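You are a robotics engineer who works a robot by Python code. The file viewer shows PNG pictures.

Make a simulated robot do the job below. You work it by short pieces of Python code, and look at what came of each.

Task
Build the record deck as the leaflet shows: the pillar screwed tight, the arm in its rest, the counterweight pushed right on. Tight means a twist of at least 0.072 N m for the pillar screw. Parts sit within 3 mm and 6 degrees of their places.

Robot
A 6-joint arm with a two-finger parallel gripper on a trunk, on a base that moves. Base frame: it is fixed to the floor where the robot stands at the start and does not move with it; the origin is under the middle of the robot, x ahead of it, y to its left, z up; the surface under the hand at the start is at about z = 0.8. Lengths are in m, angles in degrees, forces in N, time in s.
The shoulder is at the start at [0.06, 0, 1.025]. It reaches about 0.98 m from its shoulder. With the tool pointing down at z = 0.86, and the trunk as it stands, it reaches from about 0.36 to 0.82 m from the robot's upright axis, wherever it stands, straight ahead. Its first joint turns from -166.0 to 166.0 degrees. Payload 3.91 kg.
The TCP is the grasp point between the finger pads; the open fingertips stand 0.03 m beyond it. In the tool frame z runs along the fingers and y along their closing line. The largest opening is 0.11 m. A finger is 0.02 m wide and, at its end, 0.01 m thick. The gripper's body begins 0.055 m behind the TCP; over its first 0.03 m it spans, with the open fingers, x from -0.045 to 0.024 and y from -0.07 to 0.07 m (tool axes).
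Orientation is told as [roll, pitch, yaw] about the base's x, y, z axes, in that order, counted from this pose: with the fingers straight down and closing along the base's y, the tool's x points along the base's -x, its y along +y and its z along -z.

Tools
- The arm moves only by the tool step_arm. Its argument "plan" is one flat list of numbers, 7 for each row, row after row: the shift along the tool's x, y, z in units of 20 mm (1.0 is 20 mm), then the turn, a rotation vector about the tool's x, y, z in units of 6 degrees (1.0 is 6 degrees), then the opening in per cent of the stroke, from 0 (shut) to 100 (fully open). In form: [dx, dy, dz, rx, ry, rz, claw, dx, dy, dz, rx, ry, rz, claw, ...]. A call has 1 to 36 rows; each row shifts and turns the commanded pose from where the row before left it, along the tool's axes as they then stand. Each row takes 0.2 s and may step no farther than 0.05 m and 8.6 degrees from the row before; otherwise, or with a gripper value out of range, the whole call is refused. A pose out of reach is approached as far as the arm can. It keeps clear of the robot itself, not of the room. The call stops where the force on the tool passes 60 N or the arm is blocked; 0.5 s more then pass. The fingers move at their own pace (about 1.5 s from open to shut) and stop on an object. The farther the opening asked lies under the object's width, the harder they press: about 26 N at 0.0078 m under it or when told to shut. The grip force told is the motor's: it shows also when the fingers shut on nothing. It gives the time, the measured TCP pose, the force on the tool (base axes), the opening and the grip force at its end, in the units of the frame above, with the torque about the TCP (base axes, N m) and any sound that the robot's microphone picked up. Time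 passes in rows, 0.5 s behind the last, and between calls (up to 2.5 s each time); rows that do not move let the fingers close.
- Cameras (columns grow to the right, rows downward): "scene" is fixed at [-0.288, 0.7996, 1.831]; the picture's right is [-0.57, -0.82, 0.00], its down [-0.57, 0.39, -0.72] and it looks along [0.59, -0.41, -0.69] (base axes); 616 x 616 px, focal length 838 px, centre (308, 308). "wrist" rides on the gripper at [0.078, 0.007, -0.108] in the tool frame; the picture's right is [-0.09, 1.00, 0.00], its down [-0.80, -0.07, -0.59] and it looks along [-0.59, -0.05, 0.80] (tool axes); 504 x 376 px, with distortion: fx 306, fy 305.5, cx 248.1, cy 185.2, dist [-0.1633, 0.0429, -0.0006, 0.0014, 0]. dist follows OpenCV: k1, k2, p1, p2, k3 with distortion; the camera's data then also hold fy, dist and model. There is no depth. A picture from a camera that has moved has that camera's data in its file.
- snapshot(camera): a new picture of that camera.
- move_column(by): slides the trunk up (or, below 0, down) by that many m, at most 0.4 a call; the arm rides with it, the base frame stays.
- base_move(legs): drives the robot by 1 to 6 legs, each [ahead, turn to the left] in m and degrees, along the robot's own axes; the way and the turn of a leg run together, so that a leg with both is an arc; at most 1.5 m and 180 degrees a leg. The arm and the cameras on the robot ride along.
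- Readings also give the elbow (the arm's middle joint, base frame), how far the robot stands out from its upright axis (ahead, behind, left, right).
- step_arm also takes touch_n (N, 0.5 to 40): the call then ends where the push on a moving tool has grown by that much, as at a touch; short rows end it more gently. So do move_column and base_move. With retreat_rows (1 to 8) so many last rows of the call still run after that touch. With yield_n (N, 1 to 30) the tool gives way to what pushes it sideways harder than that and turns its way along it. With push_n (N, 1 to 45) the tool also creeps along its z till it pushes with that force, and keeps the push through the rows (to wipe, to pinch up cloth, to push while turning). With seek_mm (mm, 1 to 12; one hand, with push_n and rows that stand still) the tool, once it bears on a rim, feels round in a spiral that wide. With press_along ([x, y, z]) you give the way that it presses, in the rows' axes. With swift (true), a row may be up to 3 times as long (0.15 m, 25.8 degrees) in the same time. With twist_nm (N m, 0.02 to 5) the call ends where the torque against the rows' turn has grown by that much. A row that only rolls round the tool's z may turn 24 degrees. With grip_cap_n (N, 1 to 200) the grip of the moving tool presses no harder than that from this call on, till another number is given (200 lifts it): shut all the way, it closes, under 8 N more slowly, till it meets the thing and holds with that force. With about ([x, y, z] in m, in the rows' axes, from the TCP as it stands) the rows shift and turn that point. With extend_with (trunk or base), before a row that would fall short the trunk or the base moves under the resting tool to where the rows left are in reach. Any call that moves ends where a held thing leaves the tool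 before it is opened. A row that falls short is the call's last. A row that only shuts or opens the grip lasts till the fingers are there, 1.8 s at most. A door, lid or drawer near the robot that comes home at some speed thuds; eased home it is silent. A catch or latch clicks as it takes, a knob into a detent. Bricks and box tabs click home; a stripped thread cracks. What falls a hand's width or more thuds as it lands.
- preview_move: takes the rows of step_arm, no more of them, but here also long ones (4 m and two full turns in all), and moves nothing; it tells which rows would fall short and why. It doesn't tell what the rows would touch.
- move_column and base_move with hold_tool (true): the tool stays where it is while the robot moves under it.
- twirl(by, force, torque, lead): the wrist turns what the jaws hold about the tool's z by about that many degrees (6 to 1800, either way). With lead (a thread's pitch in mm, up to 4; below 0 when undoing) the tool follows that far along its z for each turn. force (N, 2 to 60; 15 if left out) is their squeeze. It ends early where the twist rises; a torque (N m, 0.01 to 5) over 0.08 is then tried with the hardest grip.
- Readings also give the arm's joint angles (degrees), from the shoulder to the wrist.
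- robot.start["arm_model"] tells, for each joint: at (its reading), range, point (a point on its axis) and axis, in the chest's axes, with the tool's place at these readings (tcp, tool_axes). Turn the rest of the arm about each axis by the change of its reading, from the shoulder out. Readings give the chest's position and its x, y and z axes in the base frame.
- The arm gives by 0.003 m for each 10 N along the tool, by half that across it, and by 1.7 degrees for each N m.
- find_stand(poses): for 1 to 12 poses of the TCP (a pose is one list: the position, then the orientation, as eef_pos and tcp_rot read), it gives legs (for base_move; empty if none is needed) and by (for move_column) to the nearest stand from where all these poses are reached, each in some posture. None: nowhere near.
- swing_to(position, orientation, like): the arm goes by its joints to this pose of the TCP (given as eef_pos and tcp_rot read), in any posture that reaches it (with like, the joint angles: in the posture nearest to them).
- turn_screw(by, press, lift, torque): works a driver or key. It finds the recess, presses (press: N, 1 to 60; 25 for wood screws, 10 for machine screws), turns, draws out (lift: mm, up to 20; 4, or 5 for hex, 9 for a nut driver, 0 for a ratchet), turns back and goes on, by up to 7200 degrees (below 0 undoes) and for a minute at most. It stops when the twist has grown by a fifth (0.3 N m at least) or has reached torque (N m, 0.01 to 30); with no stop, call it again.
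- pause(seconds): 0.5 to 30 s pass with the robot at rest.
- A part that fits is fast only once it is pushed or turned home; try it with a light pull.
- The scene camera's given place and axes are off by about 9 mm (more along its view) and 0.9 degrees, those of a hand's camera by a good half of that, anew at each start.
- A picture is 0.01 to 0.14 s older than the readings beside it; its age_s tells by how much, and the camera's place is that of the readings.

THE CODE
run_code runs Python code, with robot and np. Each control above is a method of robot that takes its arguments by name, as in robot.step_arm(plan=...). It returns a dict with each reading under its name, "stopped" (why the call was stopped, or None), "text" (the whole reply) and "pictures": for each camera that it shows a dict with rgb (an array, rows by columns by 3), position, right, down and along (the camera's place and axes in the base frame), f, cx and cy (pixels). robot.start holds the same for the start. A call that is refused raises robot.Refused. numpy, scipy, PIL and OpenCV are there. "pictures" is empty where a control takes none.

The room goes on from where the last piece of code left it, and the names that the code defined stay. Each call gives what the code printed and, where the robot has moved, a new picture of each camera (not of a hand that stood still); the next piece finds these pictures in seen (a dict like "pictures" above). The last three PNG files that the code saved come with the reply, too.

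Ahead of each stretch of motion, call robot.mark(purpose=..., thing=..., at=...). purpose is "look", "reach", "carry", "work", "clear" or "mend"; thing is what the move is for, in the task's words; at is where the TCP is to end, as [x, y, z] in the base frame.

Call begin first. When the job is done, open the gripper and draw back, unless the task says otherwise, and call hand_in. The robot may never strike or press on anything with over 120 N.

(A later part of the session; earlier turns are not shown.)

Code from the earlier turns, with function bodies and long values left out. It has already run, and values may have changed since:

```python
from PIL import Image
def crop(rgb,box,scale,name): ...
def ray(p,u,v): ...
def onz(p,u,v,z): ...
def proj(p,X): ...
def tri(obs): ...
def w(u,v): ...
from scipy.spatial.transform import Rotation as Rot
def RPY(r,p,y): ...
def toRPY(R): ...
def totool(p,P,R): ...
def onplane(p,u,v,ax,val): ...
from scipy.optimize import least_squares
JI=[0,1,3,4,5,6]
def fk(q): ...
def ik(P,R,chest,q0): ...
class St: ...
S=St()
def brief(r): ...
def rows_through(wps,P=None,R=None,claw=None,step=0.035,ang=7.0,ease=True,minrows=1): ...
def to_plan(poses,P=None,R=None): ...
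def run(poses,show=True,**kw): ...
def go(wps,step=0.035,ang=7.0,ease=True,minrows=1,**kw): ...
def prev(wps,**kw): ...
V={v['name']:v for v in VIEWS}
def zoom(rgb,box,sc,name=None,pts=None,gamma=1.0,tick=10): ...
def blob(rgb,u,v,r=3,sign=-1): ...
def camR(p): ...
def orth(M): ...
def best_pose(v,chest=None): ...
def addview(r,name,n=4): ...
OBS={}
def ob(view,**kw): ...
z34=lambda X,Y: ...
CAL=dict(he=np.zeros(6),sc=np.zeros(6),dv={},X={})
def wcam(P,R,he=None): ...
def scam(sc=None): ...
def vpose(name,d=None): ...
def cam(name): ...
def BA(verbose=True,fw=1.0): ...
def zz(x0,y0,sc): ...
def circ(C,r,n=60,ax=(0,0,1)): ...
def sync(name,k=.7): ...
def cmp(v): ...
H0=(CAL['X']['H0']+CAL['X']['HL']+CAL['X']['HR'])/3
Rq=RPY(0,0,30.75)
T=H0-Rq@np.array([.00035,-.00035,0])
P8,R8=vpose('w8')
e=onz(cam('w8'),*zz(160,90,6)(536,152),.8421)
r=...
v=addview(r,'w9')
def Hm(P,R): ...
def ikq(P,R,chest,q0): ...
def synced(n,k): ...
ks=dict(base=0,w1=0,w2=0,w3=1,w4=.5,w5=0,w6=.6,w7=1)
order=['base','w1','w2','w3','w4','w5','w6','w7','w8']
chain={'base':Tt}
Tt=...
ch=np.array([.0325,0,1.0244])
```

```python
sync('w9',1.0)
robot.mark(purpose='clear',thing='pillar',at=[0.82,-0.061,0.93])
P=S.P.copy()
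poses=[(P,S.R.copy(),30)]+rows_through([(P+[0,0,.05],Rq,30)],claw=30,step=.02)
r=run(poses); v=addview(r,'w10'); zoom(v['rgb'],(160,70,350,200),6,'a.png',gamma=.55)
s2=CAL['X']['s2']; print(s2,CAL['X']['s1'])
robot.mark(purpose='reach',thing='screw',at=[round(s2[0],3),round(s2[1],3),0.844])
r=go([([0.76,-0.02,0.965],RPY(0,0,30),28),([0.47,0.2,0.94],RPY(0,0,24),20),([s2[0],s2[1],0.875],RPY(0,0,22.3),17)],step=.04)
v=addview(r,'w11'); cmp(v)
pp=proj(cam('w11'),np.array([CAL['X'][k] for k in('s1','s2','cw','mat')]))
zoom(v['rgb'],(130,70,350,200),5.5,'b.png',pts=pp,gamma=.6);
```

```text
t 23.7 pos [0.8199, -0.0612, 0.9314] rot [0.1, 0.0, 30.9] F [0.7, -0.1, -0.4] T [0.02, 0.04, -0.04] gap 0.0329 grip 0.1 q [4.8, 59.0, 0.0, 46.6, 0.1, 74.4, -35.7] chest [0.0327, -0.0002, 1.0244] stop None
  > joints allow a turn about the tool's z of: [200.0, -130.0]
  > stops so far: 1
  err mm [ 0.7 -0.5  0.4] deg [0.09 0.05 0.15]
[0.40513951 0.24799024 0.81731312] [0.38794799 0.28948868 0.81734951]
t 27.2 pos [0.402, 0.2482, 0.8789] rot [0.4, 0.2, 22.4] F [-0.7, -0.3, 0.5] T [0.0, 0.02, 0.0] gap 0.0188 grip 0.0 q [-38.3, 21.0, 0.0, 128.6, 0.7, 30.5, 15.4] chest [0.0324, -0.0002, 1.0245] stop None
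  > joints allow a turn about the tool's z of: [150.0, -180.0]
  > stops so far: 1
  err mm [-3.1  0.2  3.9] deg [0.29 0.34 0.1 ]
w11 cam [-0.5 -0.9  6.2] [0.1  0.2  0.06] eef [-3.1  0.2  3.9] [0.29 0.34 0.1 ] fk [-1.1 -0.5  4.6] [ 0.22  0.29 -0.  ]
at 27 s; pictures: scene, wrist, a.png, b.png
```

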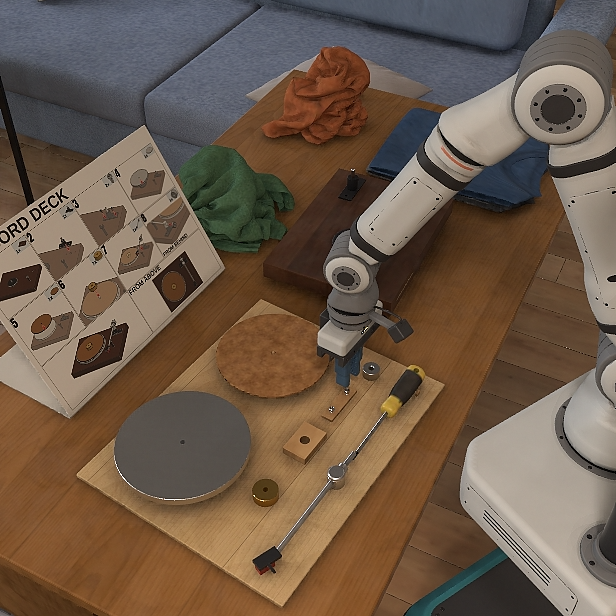

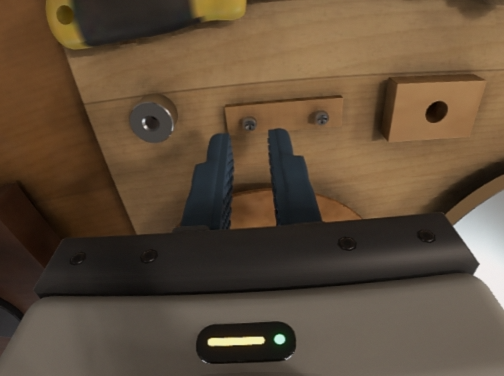

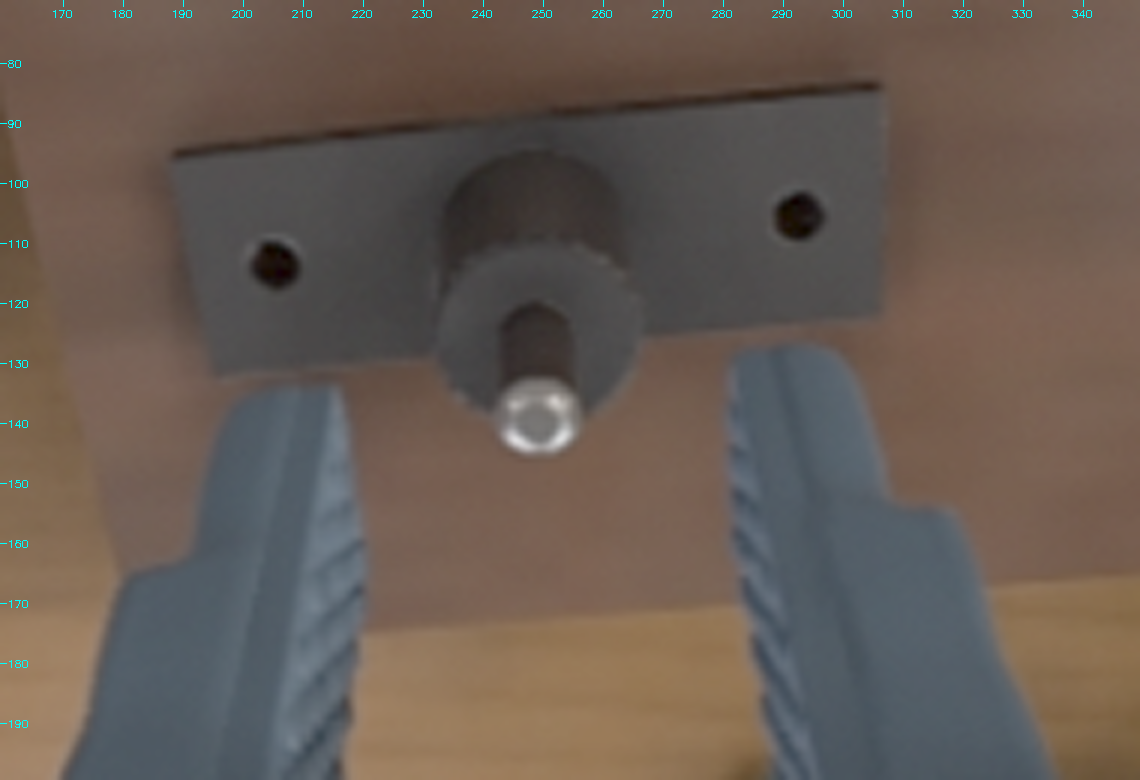

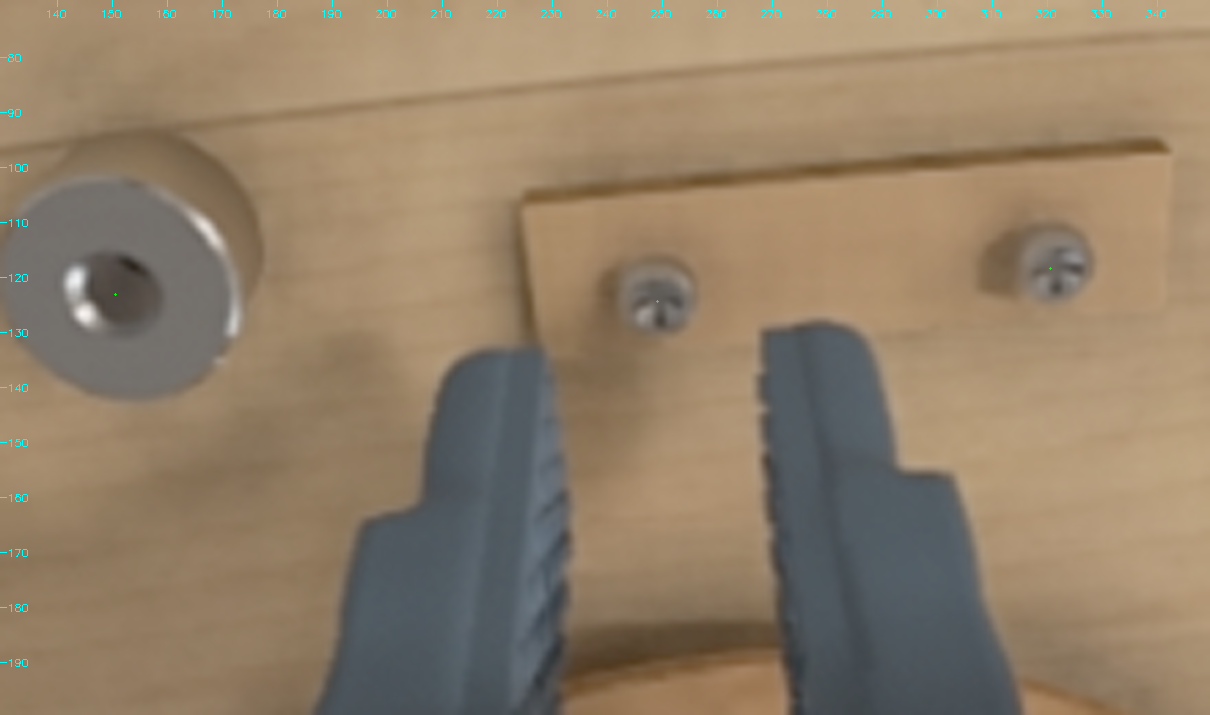

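```python
def run(poses,show=True,**kw):
    P0,R0_=S.P.copy(),S.R.copy()
    r=robot.step_arm(plan=to_plan(poses),**kw); S.last=r
    S.claw=poses[-1][2]; m=np.array(r['eef_pos'])
    pf,rf,_=fk(r['joint angles']); m2=(m+pf+np.array(r['chest position']))/2; Rm=orth(rf+RPY(*r['tcp_rot']))
    import re
    if "on the row's line" in r['text']:
        k=int(re.search(r'row (\d+)',r['stopped']).group(1))-1
        allp=[(P0,R0_,0)]+list(poses); best=None
        for j in range(max(0,k-3),k+1):
            a,b=allp[j][0],allp[j+1][0]; L=np.linalg.norm(b-a)
            t=np.clip((m2-a)@(b-a)/L**2,0,1) if L>1e-6 else 1
            pt=a+t*(b-a); dd=np.linalg.norm(pt-m2)
            if best is None or dd<=best[0]+1e-6: best=(dd,pt,orth((1-t)*allp[j][1]+t*allp[j+1][1]))
        S.P,S.R=best[1],best[2]; S.claw=poses[k][2]
    elif r['stopped'] or 'measured one' in r['text'] or any(k in kw for k in('push_n','yield_n')):
        S.P=m2;S.R=Rm
    else: S.P,S.R=poses[-1][0].copy(),poses[-1][1].copy()
    if show:
        brief(r); print('  err mm',((m2-poses[-1][0])*1000).round(1),'deg',np.degrees(Rot.from_matrix(Rm@poses[-1][1].T).as_rotvec()).round(2))
    return r
def sync(name,k=1.0,kr=.15):
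    P,R=vpose(name); v=V[name]
    S.P=S.P+k*(P-v['cP']); S.R=Rot.from_rotvec(kr*Rot.from_matrix(R@v['cR'].T).as_rotvec()).as_matrix()@S.R
z=zz(130,70,5.5)
ob('w11',s2=z(658,301),s1=z(1056,268),cw=z(114,292),st1=z(523,204),st2=z(1168,152),st2b=z(1160,138))
z=zz(35,120,10); ob('w4',st1=z(30,218),st2=z(1116,81),st2b=z(1133,44))
ob('w2',st1=(141.7,95.9),st2=(211.9,86.9))
z=zz(160,70,6); a=V['w10']['rgb']
ob('w10',FL=blob(a,205.3,113,5),FR=blob(a,292.3,104.8,5))
z=zz(160,90,6); ob('w9',FL=z(217,351),FR=z(870,293))
BA(False)
for k in('s1','s2','cw','st1','st2','st2b','FL','FR','HL','HR'): print(k,CAL['X'][k].round(4))
for k in('FL','FR'): print(k,onz(cam('w10'),*OBS[('w10',k)],.8465).round(4),onz(cam('w9'),*OBS[('w9',k)],.8465).round(4))
s2=CAL['X']['s2']
pts=np.vstack([circ(s2+[0,0,-.001],.004,30),circ(s2+[0,0,-.003],.004,30),circ([s2[0],s2[1],CAL['X']['st1'][2]],.002,16)])
a=zoom(V['w11']['rgb'],(230,105,270,140),16,pts=proj(cam('w11'),pts),gamma=.6); b=zoom(V['w4']['rgb'],(40,138,80,173),16,pts=proj(cam('w4'),pts),gamma=.6)
Image.fromarray(np.hstack([a,b])).save('a.png')
print(vpose('w11')[0],toRPY(vpose('w11')[1]))
```

```text
cost 41.9 n 151 he [ 1.3 -2.8 -5.7] [-0.37  0.16  0.18] sd [0.7 0.3 1.2] [0.08 0.1  0.07] sc [ -7.2 -15.  -11.1] [-0.24 -0.66  1.05] fg [0.0094 0.0551 0.0301]
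{'fing': array([[-0.07668908, -0.13361   ],
       [ 0.09916867,  0.43254868],
       [-0.06810081,  0.33270162],
       [-0.17969373, -0.36168978]]), 'w2': {}, 'w1': {}, 'w5': {}, 'start': {}, 'w3': {}, 'w7': {}, 'w10': {}, 'scene': {'sub': array([0.5, 1. ])}, 'base': {'pl3': array([-0. , -1.4])}, 'w9': {}, 'w4': {}, 'w11': {}}
s1 [0.3876 0.2896 0.8179]
s2 [0.4051 0.248  0.8174]
cw [0.4191 0.1888 0.8219]
st1 [0.4012 0.2308 0.8103]
st2 [0.3732 0.2995 0.8097]
st2b [0.3728 0.2995 0.8057]
FL [ 0.837  -0.0865  0.8434]
FR [ 0.8052 -0.0344  0.8439]
HL [ 0.8355 -0.0869  0.8416]
HR [ 0.8044 -0.0351  0.8421]
FL [ 0.8357 -0.0866  0.8465] [ 0.8352 -0.0867  0.8465]
FR [ 0.8045 -0.0353  0.8465] [ 0.8041 -0.0354  0.8465]
[0.40371474 0.24761266 0.87978076] [ 0.291811    0.17570592 22.34844301]
at 27 s; pictures: a.png
```

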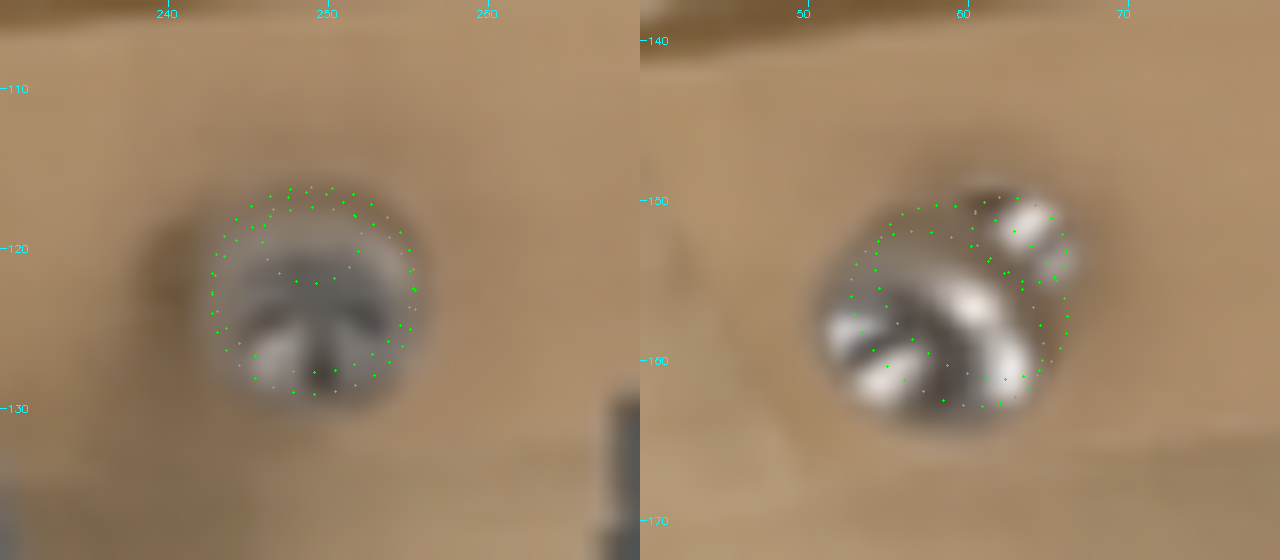

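```python
del OBS[('w9','FL')],OBS[('w9','FR')]
sync('w11',1.0,.9)
Rs=RPY(0,0,22.3)
r=go([([s2[0],s2[1],0.8447],Rs,13)],step=.012)
v=addview(r,'w12'); cmp(v)
P,R=vpose('w12'); print(P, 'screw in tool',R.T@(s2-P))
CT=wcam(np.zeros(3),np.eye(3))
pts=np.vstack([circ([0,0,P[2]-.818],.004,24),[[0,0,.03]],[[a*.0094,b*v['gap']/2,.03] for a in(-1,1) for b in(-1,1)]])
zoom(v['rgb'],(215,115,285,180),14,'a.png',pts=proj(CT,pts),gamma=.55);
```

```text
t 28.3 pos [0.4056, 0.2489, 0.8438] rot [-0.1, -0.2, 22.4] F [1.5, -1.2, 1.9] T [-0.02, -0.03, -0.04] gap 0.0145 grip 0.1 q [-38.5, 26.0, 0.0, 129.0, -0.2, 25.0, 16.3] chest [0.0324, -0.0001, 1.0245] stop None
  > joints allow a turn about the tool's z of: [150.0, -190.0]
  > stops so far: 1
  err mm [ 0.5  0.7 -1.2] deg [-0.04 -0.14  0.09]
w12 cam [ 0.1 -0.2 -1.8] [-0.08 -0.08 -0.04] eef [ 0.5  0.9 -0.9] [-0.02 -0.22  0.1 ] fk [ 0.5  0.6 -1.4] [-0.07 -0.06  0.08]
[0.4054498  0.24844548 0.84331153] screw in tool [ 0.00056311 -0.00018851  0.02588813]
at 28 s; pictures: scene, wrist, a.png
```

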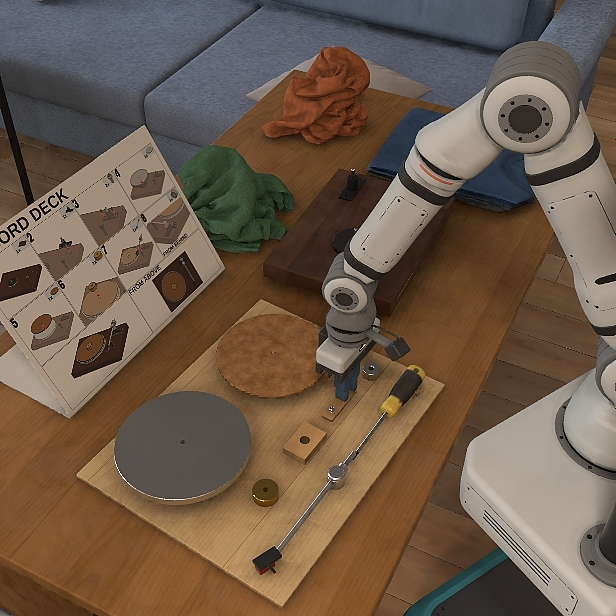

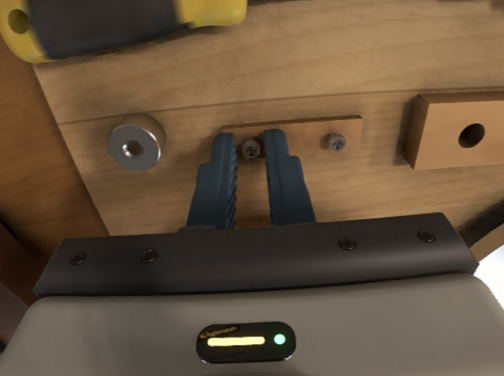

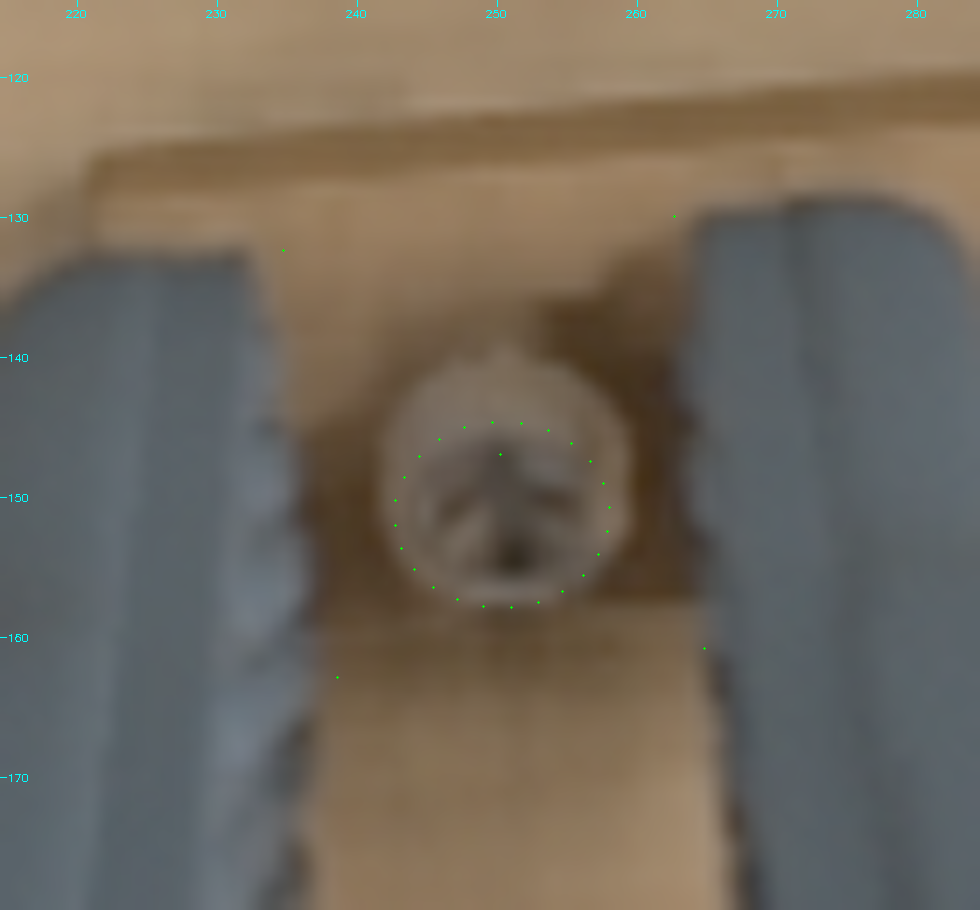

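```python
tiles=[]
for n in('start','w3','w10','w11','w12'):
    g=V[n]['gap']; pp=proj(CT,np.array([[.0094,b*(g/2+.001),.03] for b in(-1,1)])); col=[]
    for u,v_ in pp:
        x0,y0=int(u)-10,int(v_)-8; col.append(zoom(V[n]['rgb'],(x0,y0,x0+20,y0+20),12,pts=pp,gamma=.6,tick=5)); print(n,g,x0,y0,round(u,2),round(v_,2))
    tiles.append(np.vstack(col))
Image.fromarray(np.hstack(tiles)).save('a.png')
```

```text
start 0.11 134 133 144.57 141.07
start 0.11 346 115 356.18 123.07
w3 0.0495 189 127 199.65 135.58
w3 0.0495 288 119 298.46 127.15
w10 0.0329 205 126 215.29 134.12
w10 0.0329 272 120 282.41 128.39
w11 0.0188 218 124 228.71 132.91
w11 0.0188 258 121 268.76 129.49
w12 0.0145 222 124 232.83 132.54
w12 0.0145 254 121 264.61 129.83
at 28 s; pictures: a.png
```

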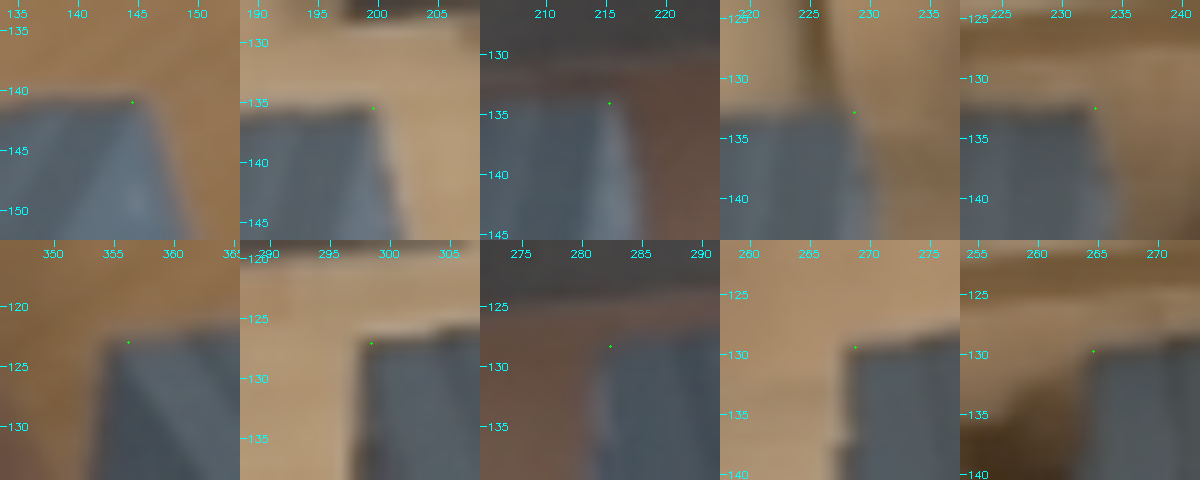

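```python
FING2=[(1,-1,.11,(146.2,141.0)),(-1,-1,.11,(155.0,169.5)),(1,1,.11,(354.3,122.9)),(-1,1,.11,(351.3,154.5)),
 (1,-1,.0495,(199.9,135.5)),(1,1,.0495,(297.6,126.9)),(1,-1,.0329,(215.7,133.8)),(1,1,.0329,(281.5,128.0)),
 (1,-1,.0188,(228.4,132.7)),(1,1,.0188,(267.9,129.4)),(1,-1,.0145,(232.3,132.4)),(1,1,.0145,(264.0,129.7))]
EXTRA=[]
def BA(verbose=False,fw=1.0):
    names=sorted({k for (v,k) in OBS if sum(1 for (v2,k2) in OBS if k2==k)>=2}); vs=sorted({v for v,k in OBS if not v.startswith('scene')})
    X0=[CAL['X'][k] if k in CAL['X'] else tri([(cam(v),*uv) for (v,k2),uv in OBS.items() if k2==k])[0] for k in names]
    x0=np.r_[CAL['he'],CAL['sc'],.0094,.001,.03,np.concatenate([CAL['dv'].get(v,np.zeros(6)) for v in vs]),np.ravel(X0)]
    byv={v:([names.index(k) for (v2,k) in OBS if v2==v and k in names],np.array([uv for (v2,k),uv in OBS.items() if v2==v and k in names])) for v in {v for v,k in OBS}}
    def f(x,det=False):
        he,sc,fg=x[:6],x[6:12],x[12:15];dv=x[15:15+6*len(vs)].reshape(-1,6);X=x[15+6*len(vs):].reshape(-1,3)
        res=[he[:3]/.005,he[3:]/.008,sc[:3]/.012,sc[3:]/.015,(fg-[.0095,.001,.03])/[.001,.002,.001],(dv[:,:3]/.0004).ravel(),(dv[:,3:]/.001).ravel()];D={}
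        c=wcam(np.zeros(3),np.eye(3),he)
        e=proj(c,np.array([[a*fg[0],b*(g/2+fg[1]),fg[2]] for a,b,g,uv in FING2]))-np.array([f_[3] for f_ in FING2]); res.append(e.ravel()/.4*fw); D['fing']=round(float(np.abs(e).max()),2)
        for v,(ii,uv) in byv.items():
            if not ii: continue
            c=scam(sc) if v.startswith('scene') else wcam(*vpose(v,dv[vs.index(v)]),he)
            e=proj(c,X[ii])-uv; res.append(e.ravel()/.4); d_={names[i]:e[j].round(1) for j,i in enumerate(ii) if np.abs(e[j]).max()>.9}
            if d_: D[v]=d_
        return D if det else np.concatenate(res)
    r=least_squares(f,x0,loss='soft_l1',f_scale=2,x_scale=.001,max_nfev=15);x=r.x
    CAL['he'],CAL['sc'],CAL['fg']=x[:6],x[6:12],x[12:15]
    CAL['dv']=dict(zip(vs,x[15:15+6*len(vs)].reshape(-1,6)));CAL['X']=dict(zip(names,x[15+6*len(vs):].reshape(-1,3)))
    sd=np.sqrt(np.diag(np.linalg.inv(r.jac.T@r.jac)))
    print('cost',round(r.cost,1),'n',len(r.fun)-len(x),'he',(x[:3]*1e3).round(1),np.degrees(x[3:6]).round(2),'sd',(sd[:3]*1e3).round(1),np.degrees(sd[3:6]).round(2),'sc',(x[6:9]*1e3).round(1),np.degrees(x[9:12]).round(2),'fg',x[12:15].round(4))
    print(f(x,True))
    global CT; CT=wcam(np.zeros(3),np.eye(3))
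def show(*ks):
    for k in ks: print(k,CAL['X'][k].round(4))
z=zz(215,115,14); ob('w12',s2=z(508,495),st1=z(92,197))
BA(); show('s1','s2','st1','st2','st2b','H0','tr1','tr2','plb','plt','mat','plat')
sc3=np.mean([robot.snapshot(camera='scene')['pictures']['scene']['rgb'].astype(float) for i in range(3)],0).astype(np.uint8)
P,R=vpose('w12')
pts=np.array([P+R@np.array([a*.01,y,zt]) for a in(-1,1) for y,zt in((.0175,.03),(.0085,.03),(-.0085,.03),(-.0175,.03))])
zoom(sc3,(315,365,375,425),15,'a.png',pts=proj(scam(),pts),gamma=.6);
```

```text
cost 42.9 n 169 he [ 2.6 -2.4 -8.1] [-0.34  0.16  0.19] sd [0.4 0.2 1.1] [0.07 0.09 0.07] sc [ -8.5 -15.2 -10. ] [-0.26 -0.69  1.04] fg [0.0096 0.0011 0.0302]
{'fing': 0.47, 'scene': {'sub': array([0.6, 1. ])}, 'base': {'pl3': array([-0. , -1.5])}}
s1 [0.3862 0.2894 0.8204]
s2 [0.4036 0.2478 0.82  ]
st1 [0.3998 0.2305 0.8128]
st2 [0.3718 0.2992 0.8122]
st2b [0.3714 0.2992 0.8082]
H0 [ 0.8185 -0.0615  0.8443]
tr1 [0.6756 0.2416 0.8084]
tr2 [0.3354 0.1023 0.8076]
plb [0.5067 0.0817 0.8138]
plt [0.5063 0.0811 0.8455]
mat [0.5297 0.3056 0.832 ]
plat [0.4422 0.5167 0.8404]
at 28 s; pictures: a.png
```

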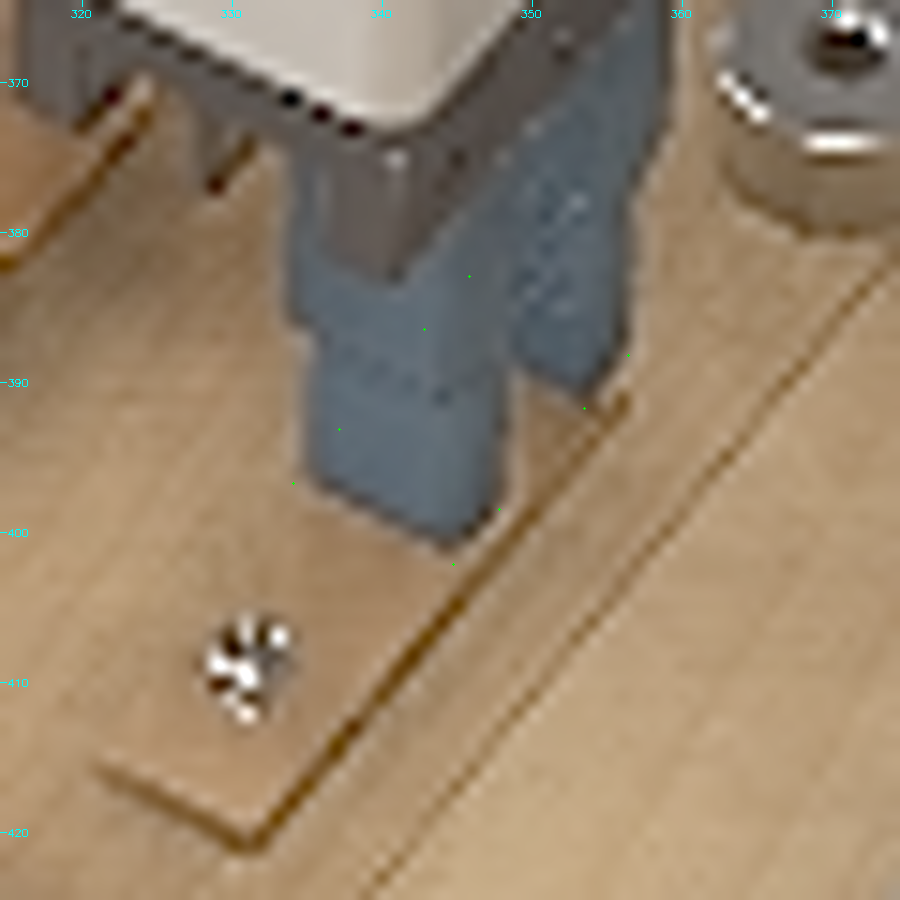

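```python
sync('w12',1.0,.3); s2=CAL['X']['s2']
P,R=vpose('w12'); print(R.T@(s2-P))
Pg=np.array([s2[0],s2[1],0.8463])
r=run([(Pg,Rs,13),(Pg,Rs,13),(Pg,Rs,0)])
v=addview(r,'w13'); cmp(v)
a=zoom(v['rgb'],(225,120,275,170),12,gamma=.55)
robot.mark(purpose='carry',thing='screw',at=[0.834,-0.087,0.88])
r=go([(Pg+[0,0,.025],Rs,0)],step=.008)
v=addview(r,'w14')
b=zoom(v['rgb'],(225,120,275,170),12,gamma=.55)
Image.fromarray(np.hstack([a,b])).save('a.png')
```

```text
[0.00202346 0.00044666 0.02330451]
t 29.6 pos [0.4033, 0.2475, 0.8441] rot [-0.1, -0.1, 22.4] F [-0.6, -1.0, 0.0] T [-0.01, -0.01, 0.02] gap 0.0084 grip 26.3 q [-38.5, 25.6, 0.0, 129.4, -0.2, 25.0, 16.4] chest [0.0325, -0.0, 1.0244] stop None
  > mean force: [-0.09, -0.19, 0.25]
  > joints allow a turn about the tool's z of: [150.0, -190.0]
  > stops so far: 1
  err mm [-0.  -0.5 -1.9] deg [-0.06 -0.09  0.04]
w13 cam [ 1.4  0.3 -0.4] [-0.07 -0.18  0.02] eef [-0.3 -0.3 -2.2] [-0.05 -0.13  0.1 ] fk [ 0.2 -0.6 -1.7] [-0.07 -0.06 -0.02]
t 31.0 pos [0.4027, 0.2469, 0.8696] rot [-0.1, -0.2, 22.4] F [0.0, 0.0, 0.3] T [0.01, -0.02, -0.01] gap 0.0084 grip 25.9 q [-38.6, 22.3, 0.0, 129.0, -0.2, 28.7, 16.4] chest [0.0324, -0.0001, 1.0244] stop None
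  > joints allow a turn about the tool's z of: [150.0, -190.0]
  > stops so far: 1
  err mm [-0.6 -0.5 -2. ] deg [-0.05 -0.14  0.09]
at 31 s; pictures: scene, wrist, a.png
```

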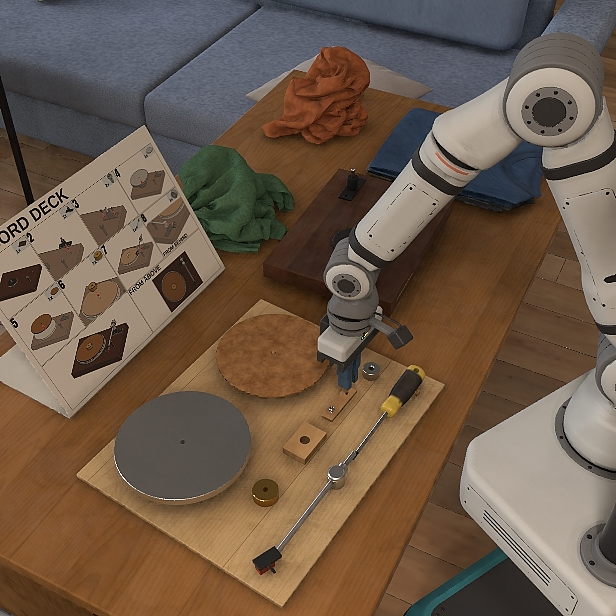

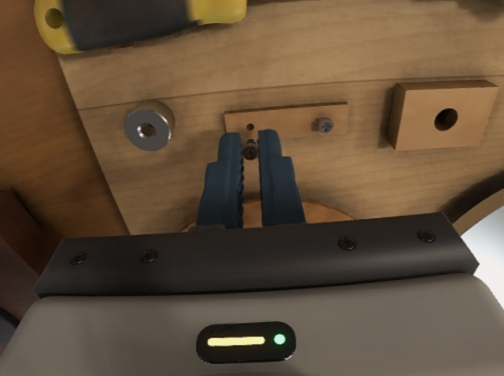

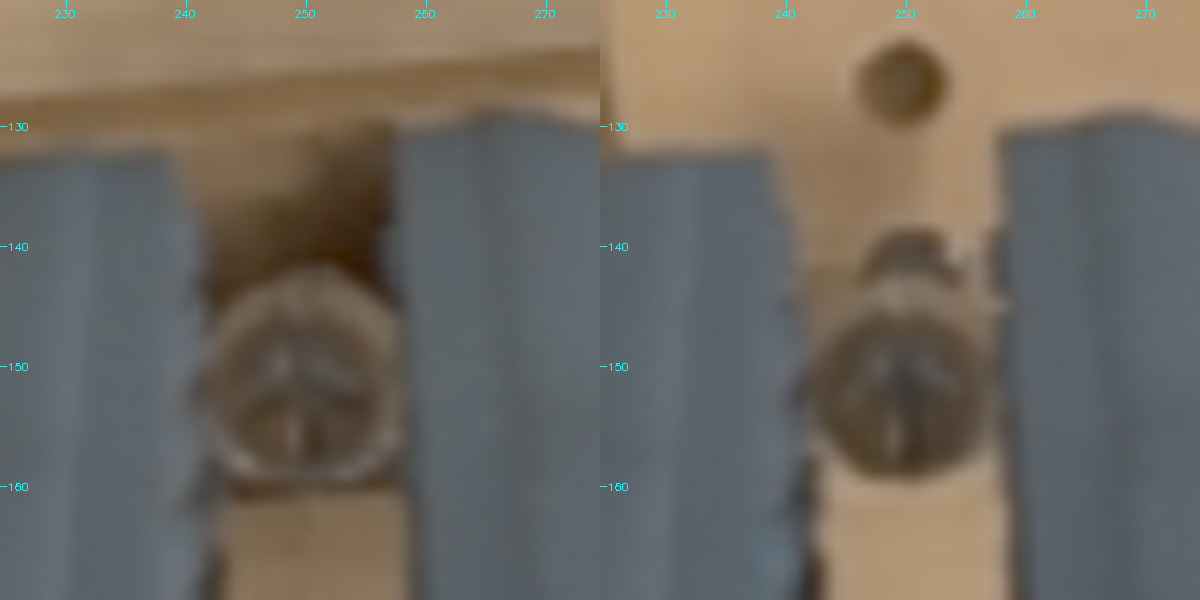

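```python
hd=onplane(CT,249.7,152.3,2,.0243); tp=onplane(CT,250.1,138.4,2,.036); print(hd,tp)
show('HL','HR','H0')
FL=onz(cam('w10'),*OBS[('w10','FL')],.848); FR=onz(cam('w10'),*OBS[('w10','FR')],.848); print(FL,FR)
sync('w14',.7,.3)
HL=CAL['X']['HL']; Rq=RPY(0,0,31)
robot.mark(purpose='carry',thing='screw',at=[round(HL[0],3),round(HL[1],3),0.88])
r=go([([0.44,0.22,0.925],RPY(0,0,23),0),([0.76,-0.05,0.955],RPY(0,0,30),0),([HL[0],HL[1],0.935],Rq,0),([HL[0],HL[1],0.902],Rq,0)],step=.035)
v=addview(r,'w15'); cmp(v)
pp=proj(cam('w15'),np.array([FL,FR]))
zoom(v['rgb'],(210,95,360,185),8,'a.png',pts=pp,gamma=.55);
```

```text
[ 0.     -0.0002  0.0243] [0.0021 0.0003 0.036 ]
HL [ 0.8342 -0.0874  0.844 ]
HR [ 0.8032 -0.0356  0.8444]
H0 [ 0.8185 -0.0615  0.8443]
[ 0.83505068 -0.08728944  0.848     ] [ 0.8037997  -0.03577438  0.848     ]
t 35.4 pos [0.8347, -0.0854, 0.8999] rot [-0.2, 0.3, 30.7] F [0.8, -1.1, 0.1] T [-0.02, 0.04, -0.01] gap 0.0084 grip 26.1 q [6.6, 65.2, 0.0, 38.9, -0.2, 76.0, -37.2] chest [0.0326, -0.0001, 1.0244] stop None
  > joints allow a turn about the tool's z of: [210.0, -130.0]
  > stops so far: 1
  err mm [ 0.2  1.5 -2.3] deg [-0.25  0.14 -0.33]
w15 cam [ 0.7  1.4 -0.5] [-0.25  0.11 -0.33] eef [ 0.5  2.  -2.1] [-0.33  0.15 -0.3 ] fk [-0.   0.9 -2.5] [-0.18  0.12 -0.35]
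at 35 s; pictures: scene, wrist, a.png
```

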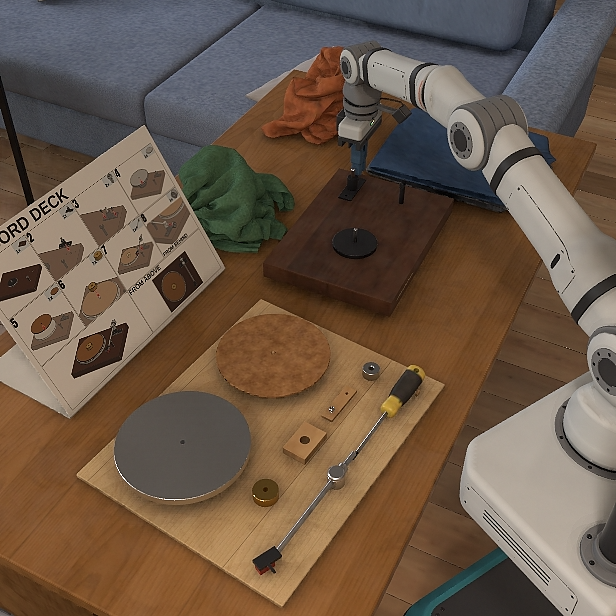

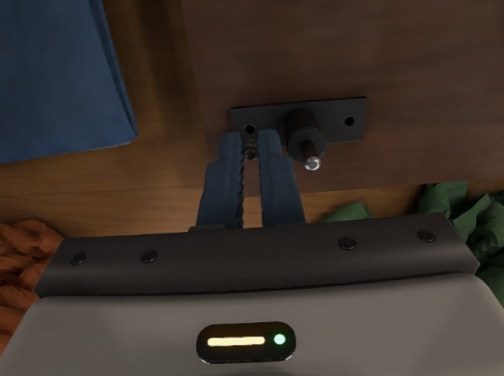

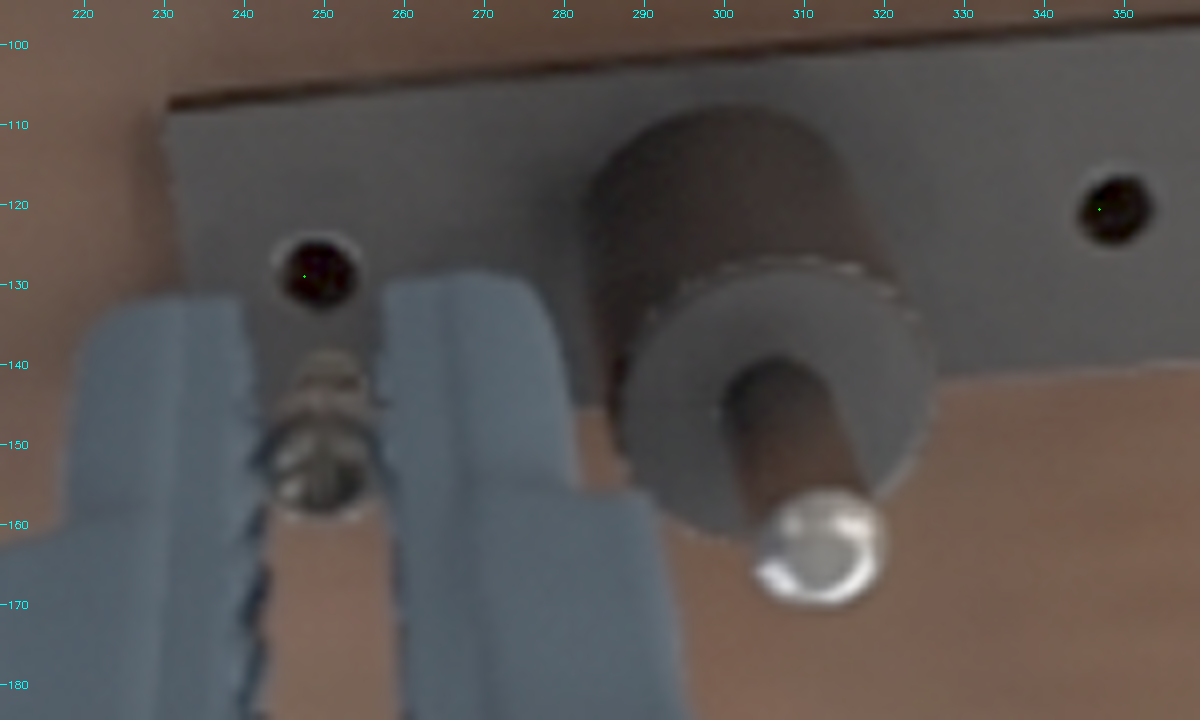

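```python
z=zz(210,95,8)
for zt in(.050,.052,.054):
    a=onplane(CT,*z(317,271),2,zt); b=onplane(CT,*z(1115,206),2,zt); print(a,b,np.linalg.norm(a-b))
print(vpose('w15')[0],toRPY(vpose('w15')[1]))
zoom(v['rgb'],(235,118,265,162),20,'a.png',gamma=.5,tick=5);
```

```text
[ 0.0016 -0.0001  0.05  ] [0.0019 0.0595 0.05  ] 0.05960075502877459
[ 0.0006 -0.0002  0.052 ] [0.001  0.0601 0.052 ] 0.06030132668523969
[-0.0004 -0.0003  0.054 ] [0.     0.0608 0.054 ] 0.06110130931494022
[ 0.83460629 -0.08597146  0.90029457] [-0.14344871  0.23292522 30.66902227]
at 35 s; pictures: a.png
```

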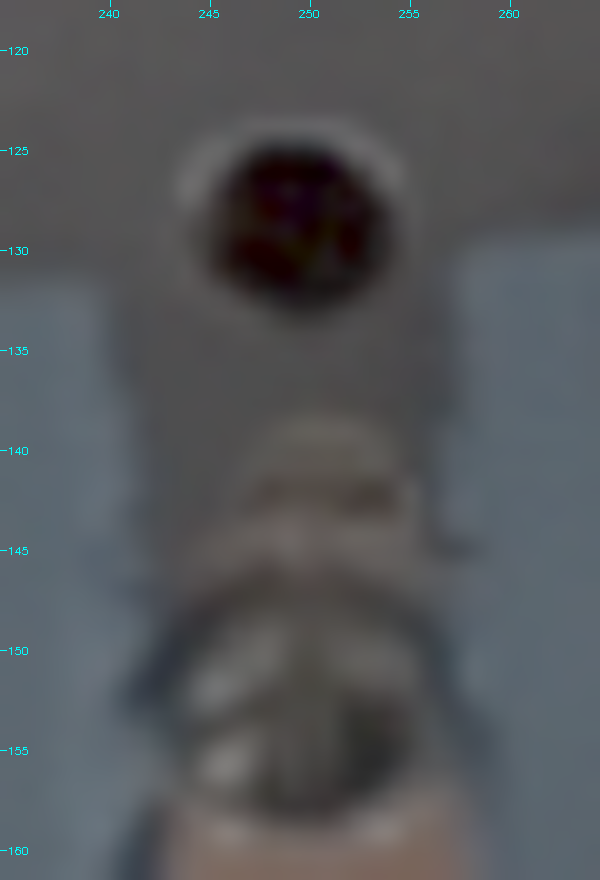

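```python
sync('w15',1.0,.2)
P,R=vpose('w15'); Ph=P+R@np.array([.0009,-.0002,.0515]); print(Ph)
Tg=Ph-Rq@np.array([.0002,.0005,.036]); print(Tg)
r=go([(Tg+[0,0,.004],Rq,0)],step=.005)
v=addview(r,'w16'); cmp(v)
P,R=vpose('w16'); print(R.T@(Ph-P))
zoom(v['rgb'],(235,118,265,162),20,'a.png',gamma=.5,tick=5,pts=proj(cam('w16'),circ(Ph,.003,24)));
```

```text
[ 0.83381989 -0.08682024  0.84879932]
[ 0.83424885 -0.08714582  0.88479932]
t 36.4 pos [0.8334, -0.0879, 0.889] rot [-0.3, 0.3, 30.7] F [-0.2, -1.0, 0.7] T [-0.02, -0.02, 0.01] gap 0.0084 grip 26.3 q [6.7, 65.7, 0.0, 39.4, -0.2, 74.9, -37.4] chest [0.0328, -0.0, 1.0244] stop None
  > joints allow a turn about the tool's z of: [210.0, -130.0]
  > stops so far: 1
  err mm [-0.2 -0.7  0.6] deg [-0.3   0.06 -0.27]
w16 cam [ 0.8 -0.9  0.8] [-0.25  0.07 -0.3 ] eef [-0.8 -0.8  0.2] [-0.41  0.1  -0.3 ] fk [ 0.5 -0.6  1. ] [-0.19  0.02 -0.25]
[-0.00017773  0.00138368  0.04063271]
at 36 s; pictures: scene, wrist, a.png
```

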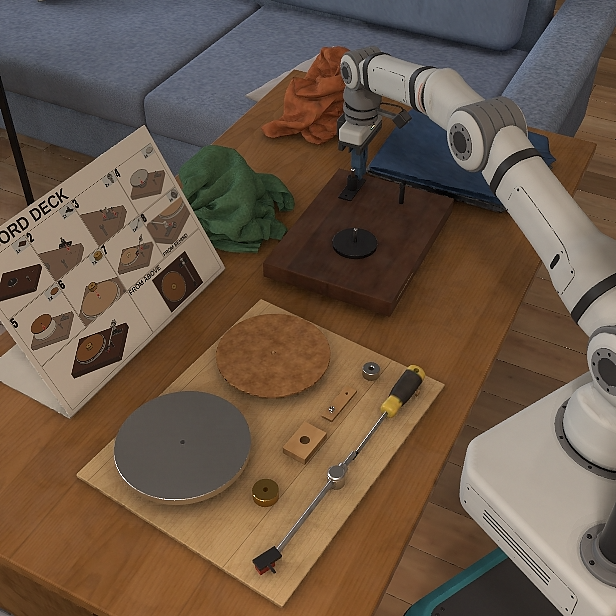

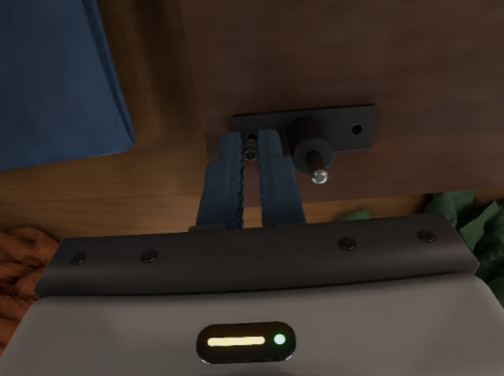

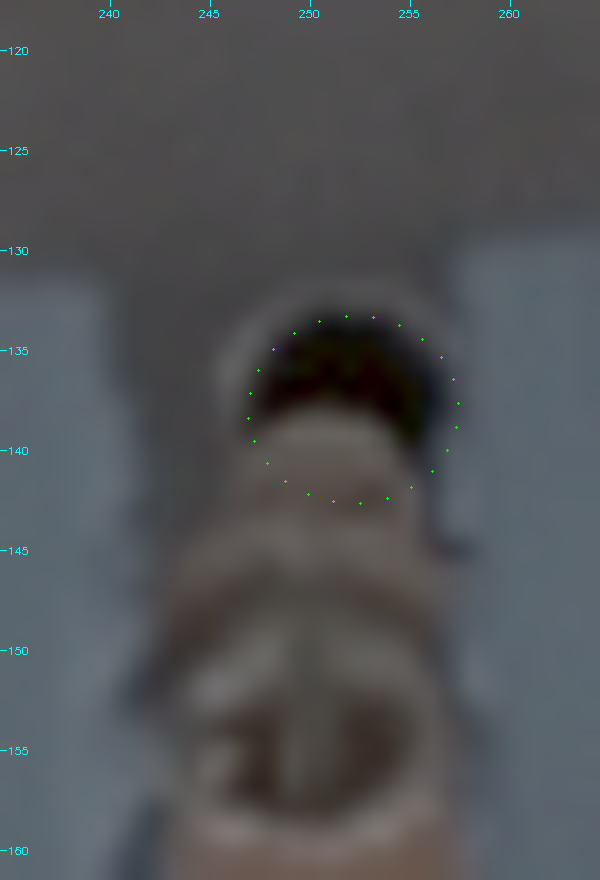

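```python
d=S.R@np.array([0.0001,.0005,0])
r=go([(S.P+d+[0,0,-.003],Rq,0),(S.P+d+[0,0,-.0115],Rq,0)],step=.0015,ease=False,touch_n=3)
v=addview(r,'w17'); cmp(v); print(vpose('w17')[0])
zoom(v['rgb'],(220,110,290,175),12,'a.png',gamma=.5,tick=5);
```

```text
t 38.4 pos [0.833, -0.087, 0.881] rot [-0.1, 0.3, 30.8] F [-3.8, 1.1, -0.7] T [0.01, 0.03, -0.04] gap 0.0083 grip 25.9 q [6.7, 66.2, 0.0, 39.9, -0.2, 74.1, -37.4] chest [0.0325, -0.0, 1.0244] stop stopped in row 8: the force on the tool changed by as much as was asked; the commanded pose now lies on the row's line, as far along as the tool got
  > joints allow a turn about the tool's z of: [210.0, -130.0]
  > stops so far: 1
  > stopped in row 8: the force on the tool changed by as much as was asked; the commanded pose now lies on the row's line, as far along as the tool got
  err mm [-0.5 -0.6  3.2] deg [-0.2   0.21 -0.22]
w17 cam [ 0.  -0.4  0.1] [-0.2   0.2  -0.32] eef [-0.9 -0.2  0.5] [-0.24  0.21 -0.2 ] fk [-0.1 -0.9 -0.5] [-0.17  0.21 -0.24]
[ 0.8335728  -0.08729057  0.88055331]
at 38 s; pictures: scene, wrist, a.png
```

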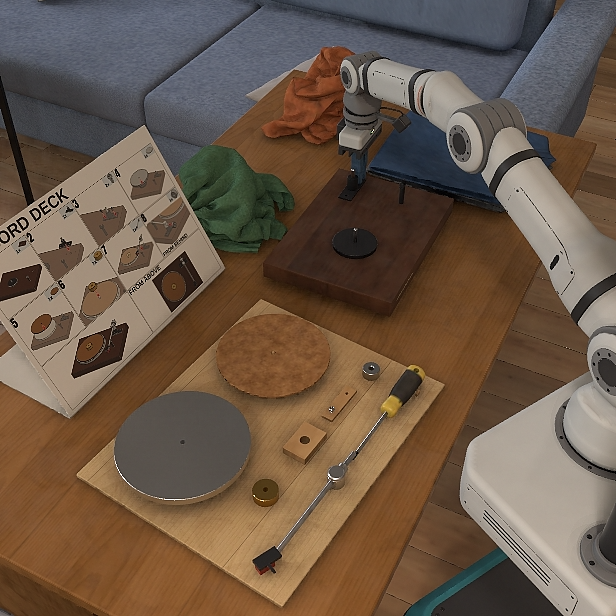

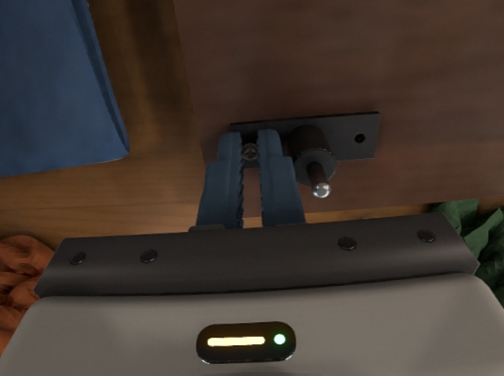

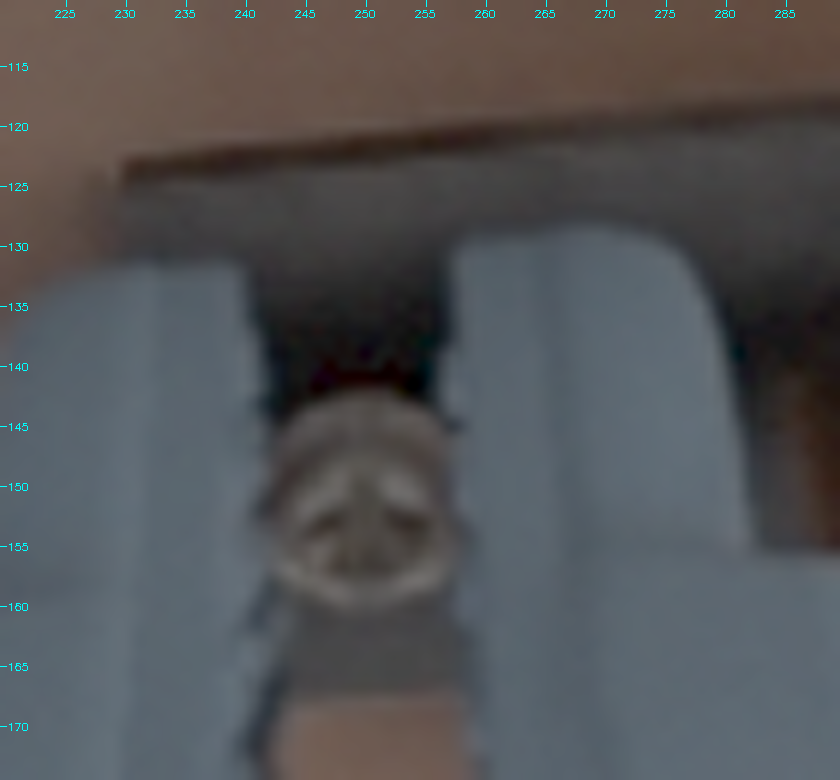

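```python
r=go([(S.P+[-.0006,.0002,-.0003],Rq,0),(S.P+[-.0006,.0002,-.0018],Rq,0),(S.P+[-.0006,.0002,-.0018],Rq,0)],step=.0007,ease=False,touch_n=4)
v=addview(r,'w18'); cmp(v); print(vpose('w18')[0])
zoom(v['rgb'],(220,110,290,175),12,'a.png',gamma=.5,tick=5);
```

```text
t 39.4 pos [0.8328, -0.0872, 0.881] rot [0.2, -0.1, 31.3] F [-1.3, 0.5, 0.9] T [-0.02, 0.0, 0.0] gap 0.0083 grip 24.8 q [6.8, 65.9, 0.0, 40.4, 0.2, 73.7, -38.1] chest [0.0326, -0.0001, 1.0245] stop None
  > joints allow a turn about the tool's z of: [210.0, -130.0]
  > stops so far: 1
  err mm [-0.1 -0.9  2.2] deg [ 0.21 -0.01  0.27]
w18 cam [ 1.3 -1.3  0.6] [0.24 0.04 0.31] eef [-0.5 -0.6  2.3] [0.22 0.02 0.3 ] fk [ 0.4 -1.1  2.1] [ 0.19 -0.03  0.24]
[ 0.83369541 -0.08758639  0.88038195]
at 39 s; pictures: scene, wrist, a.png
```

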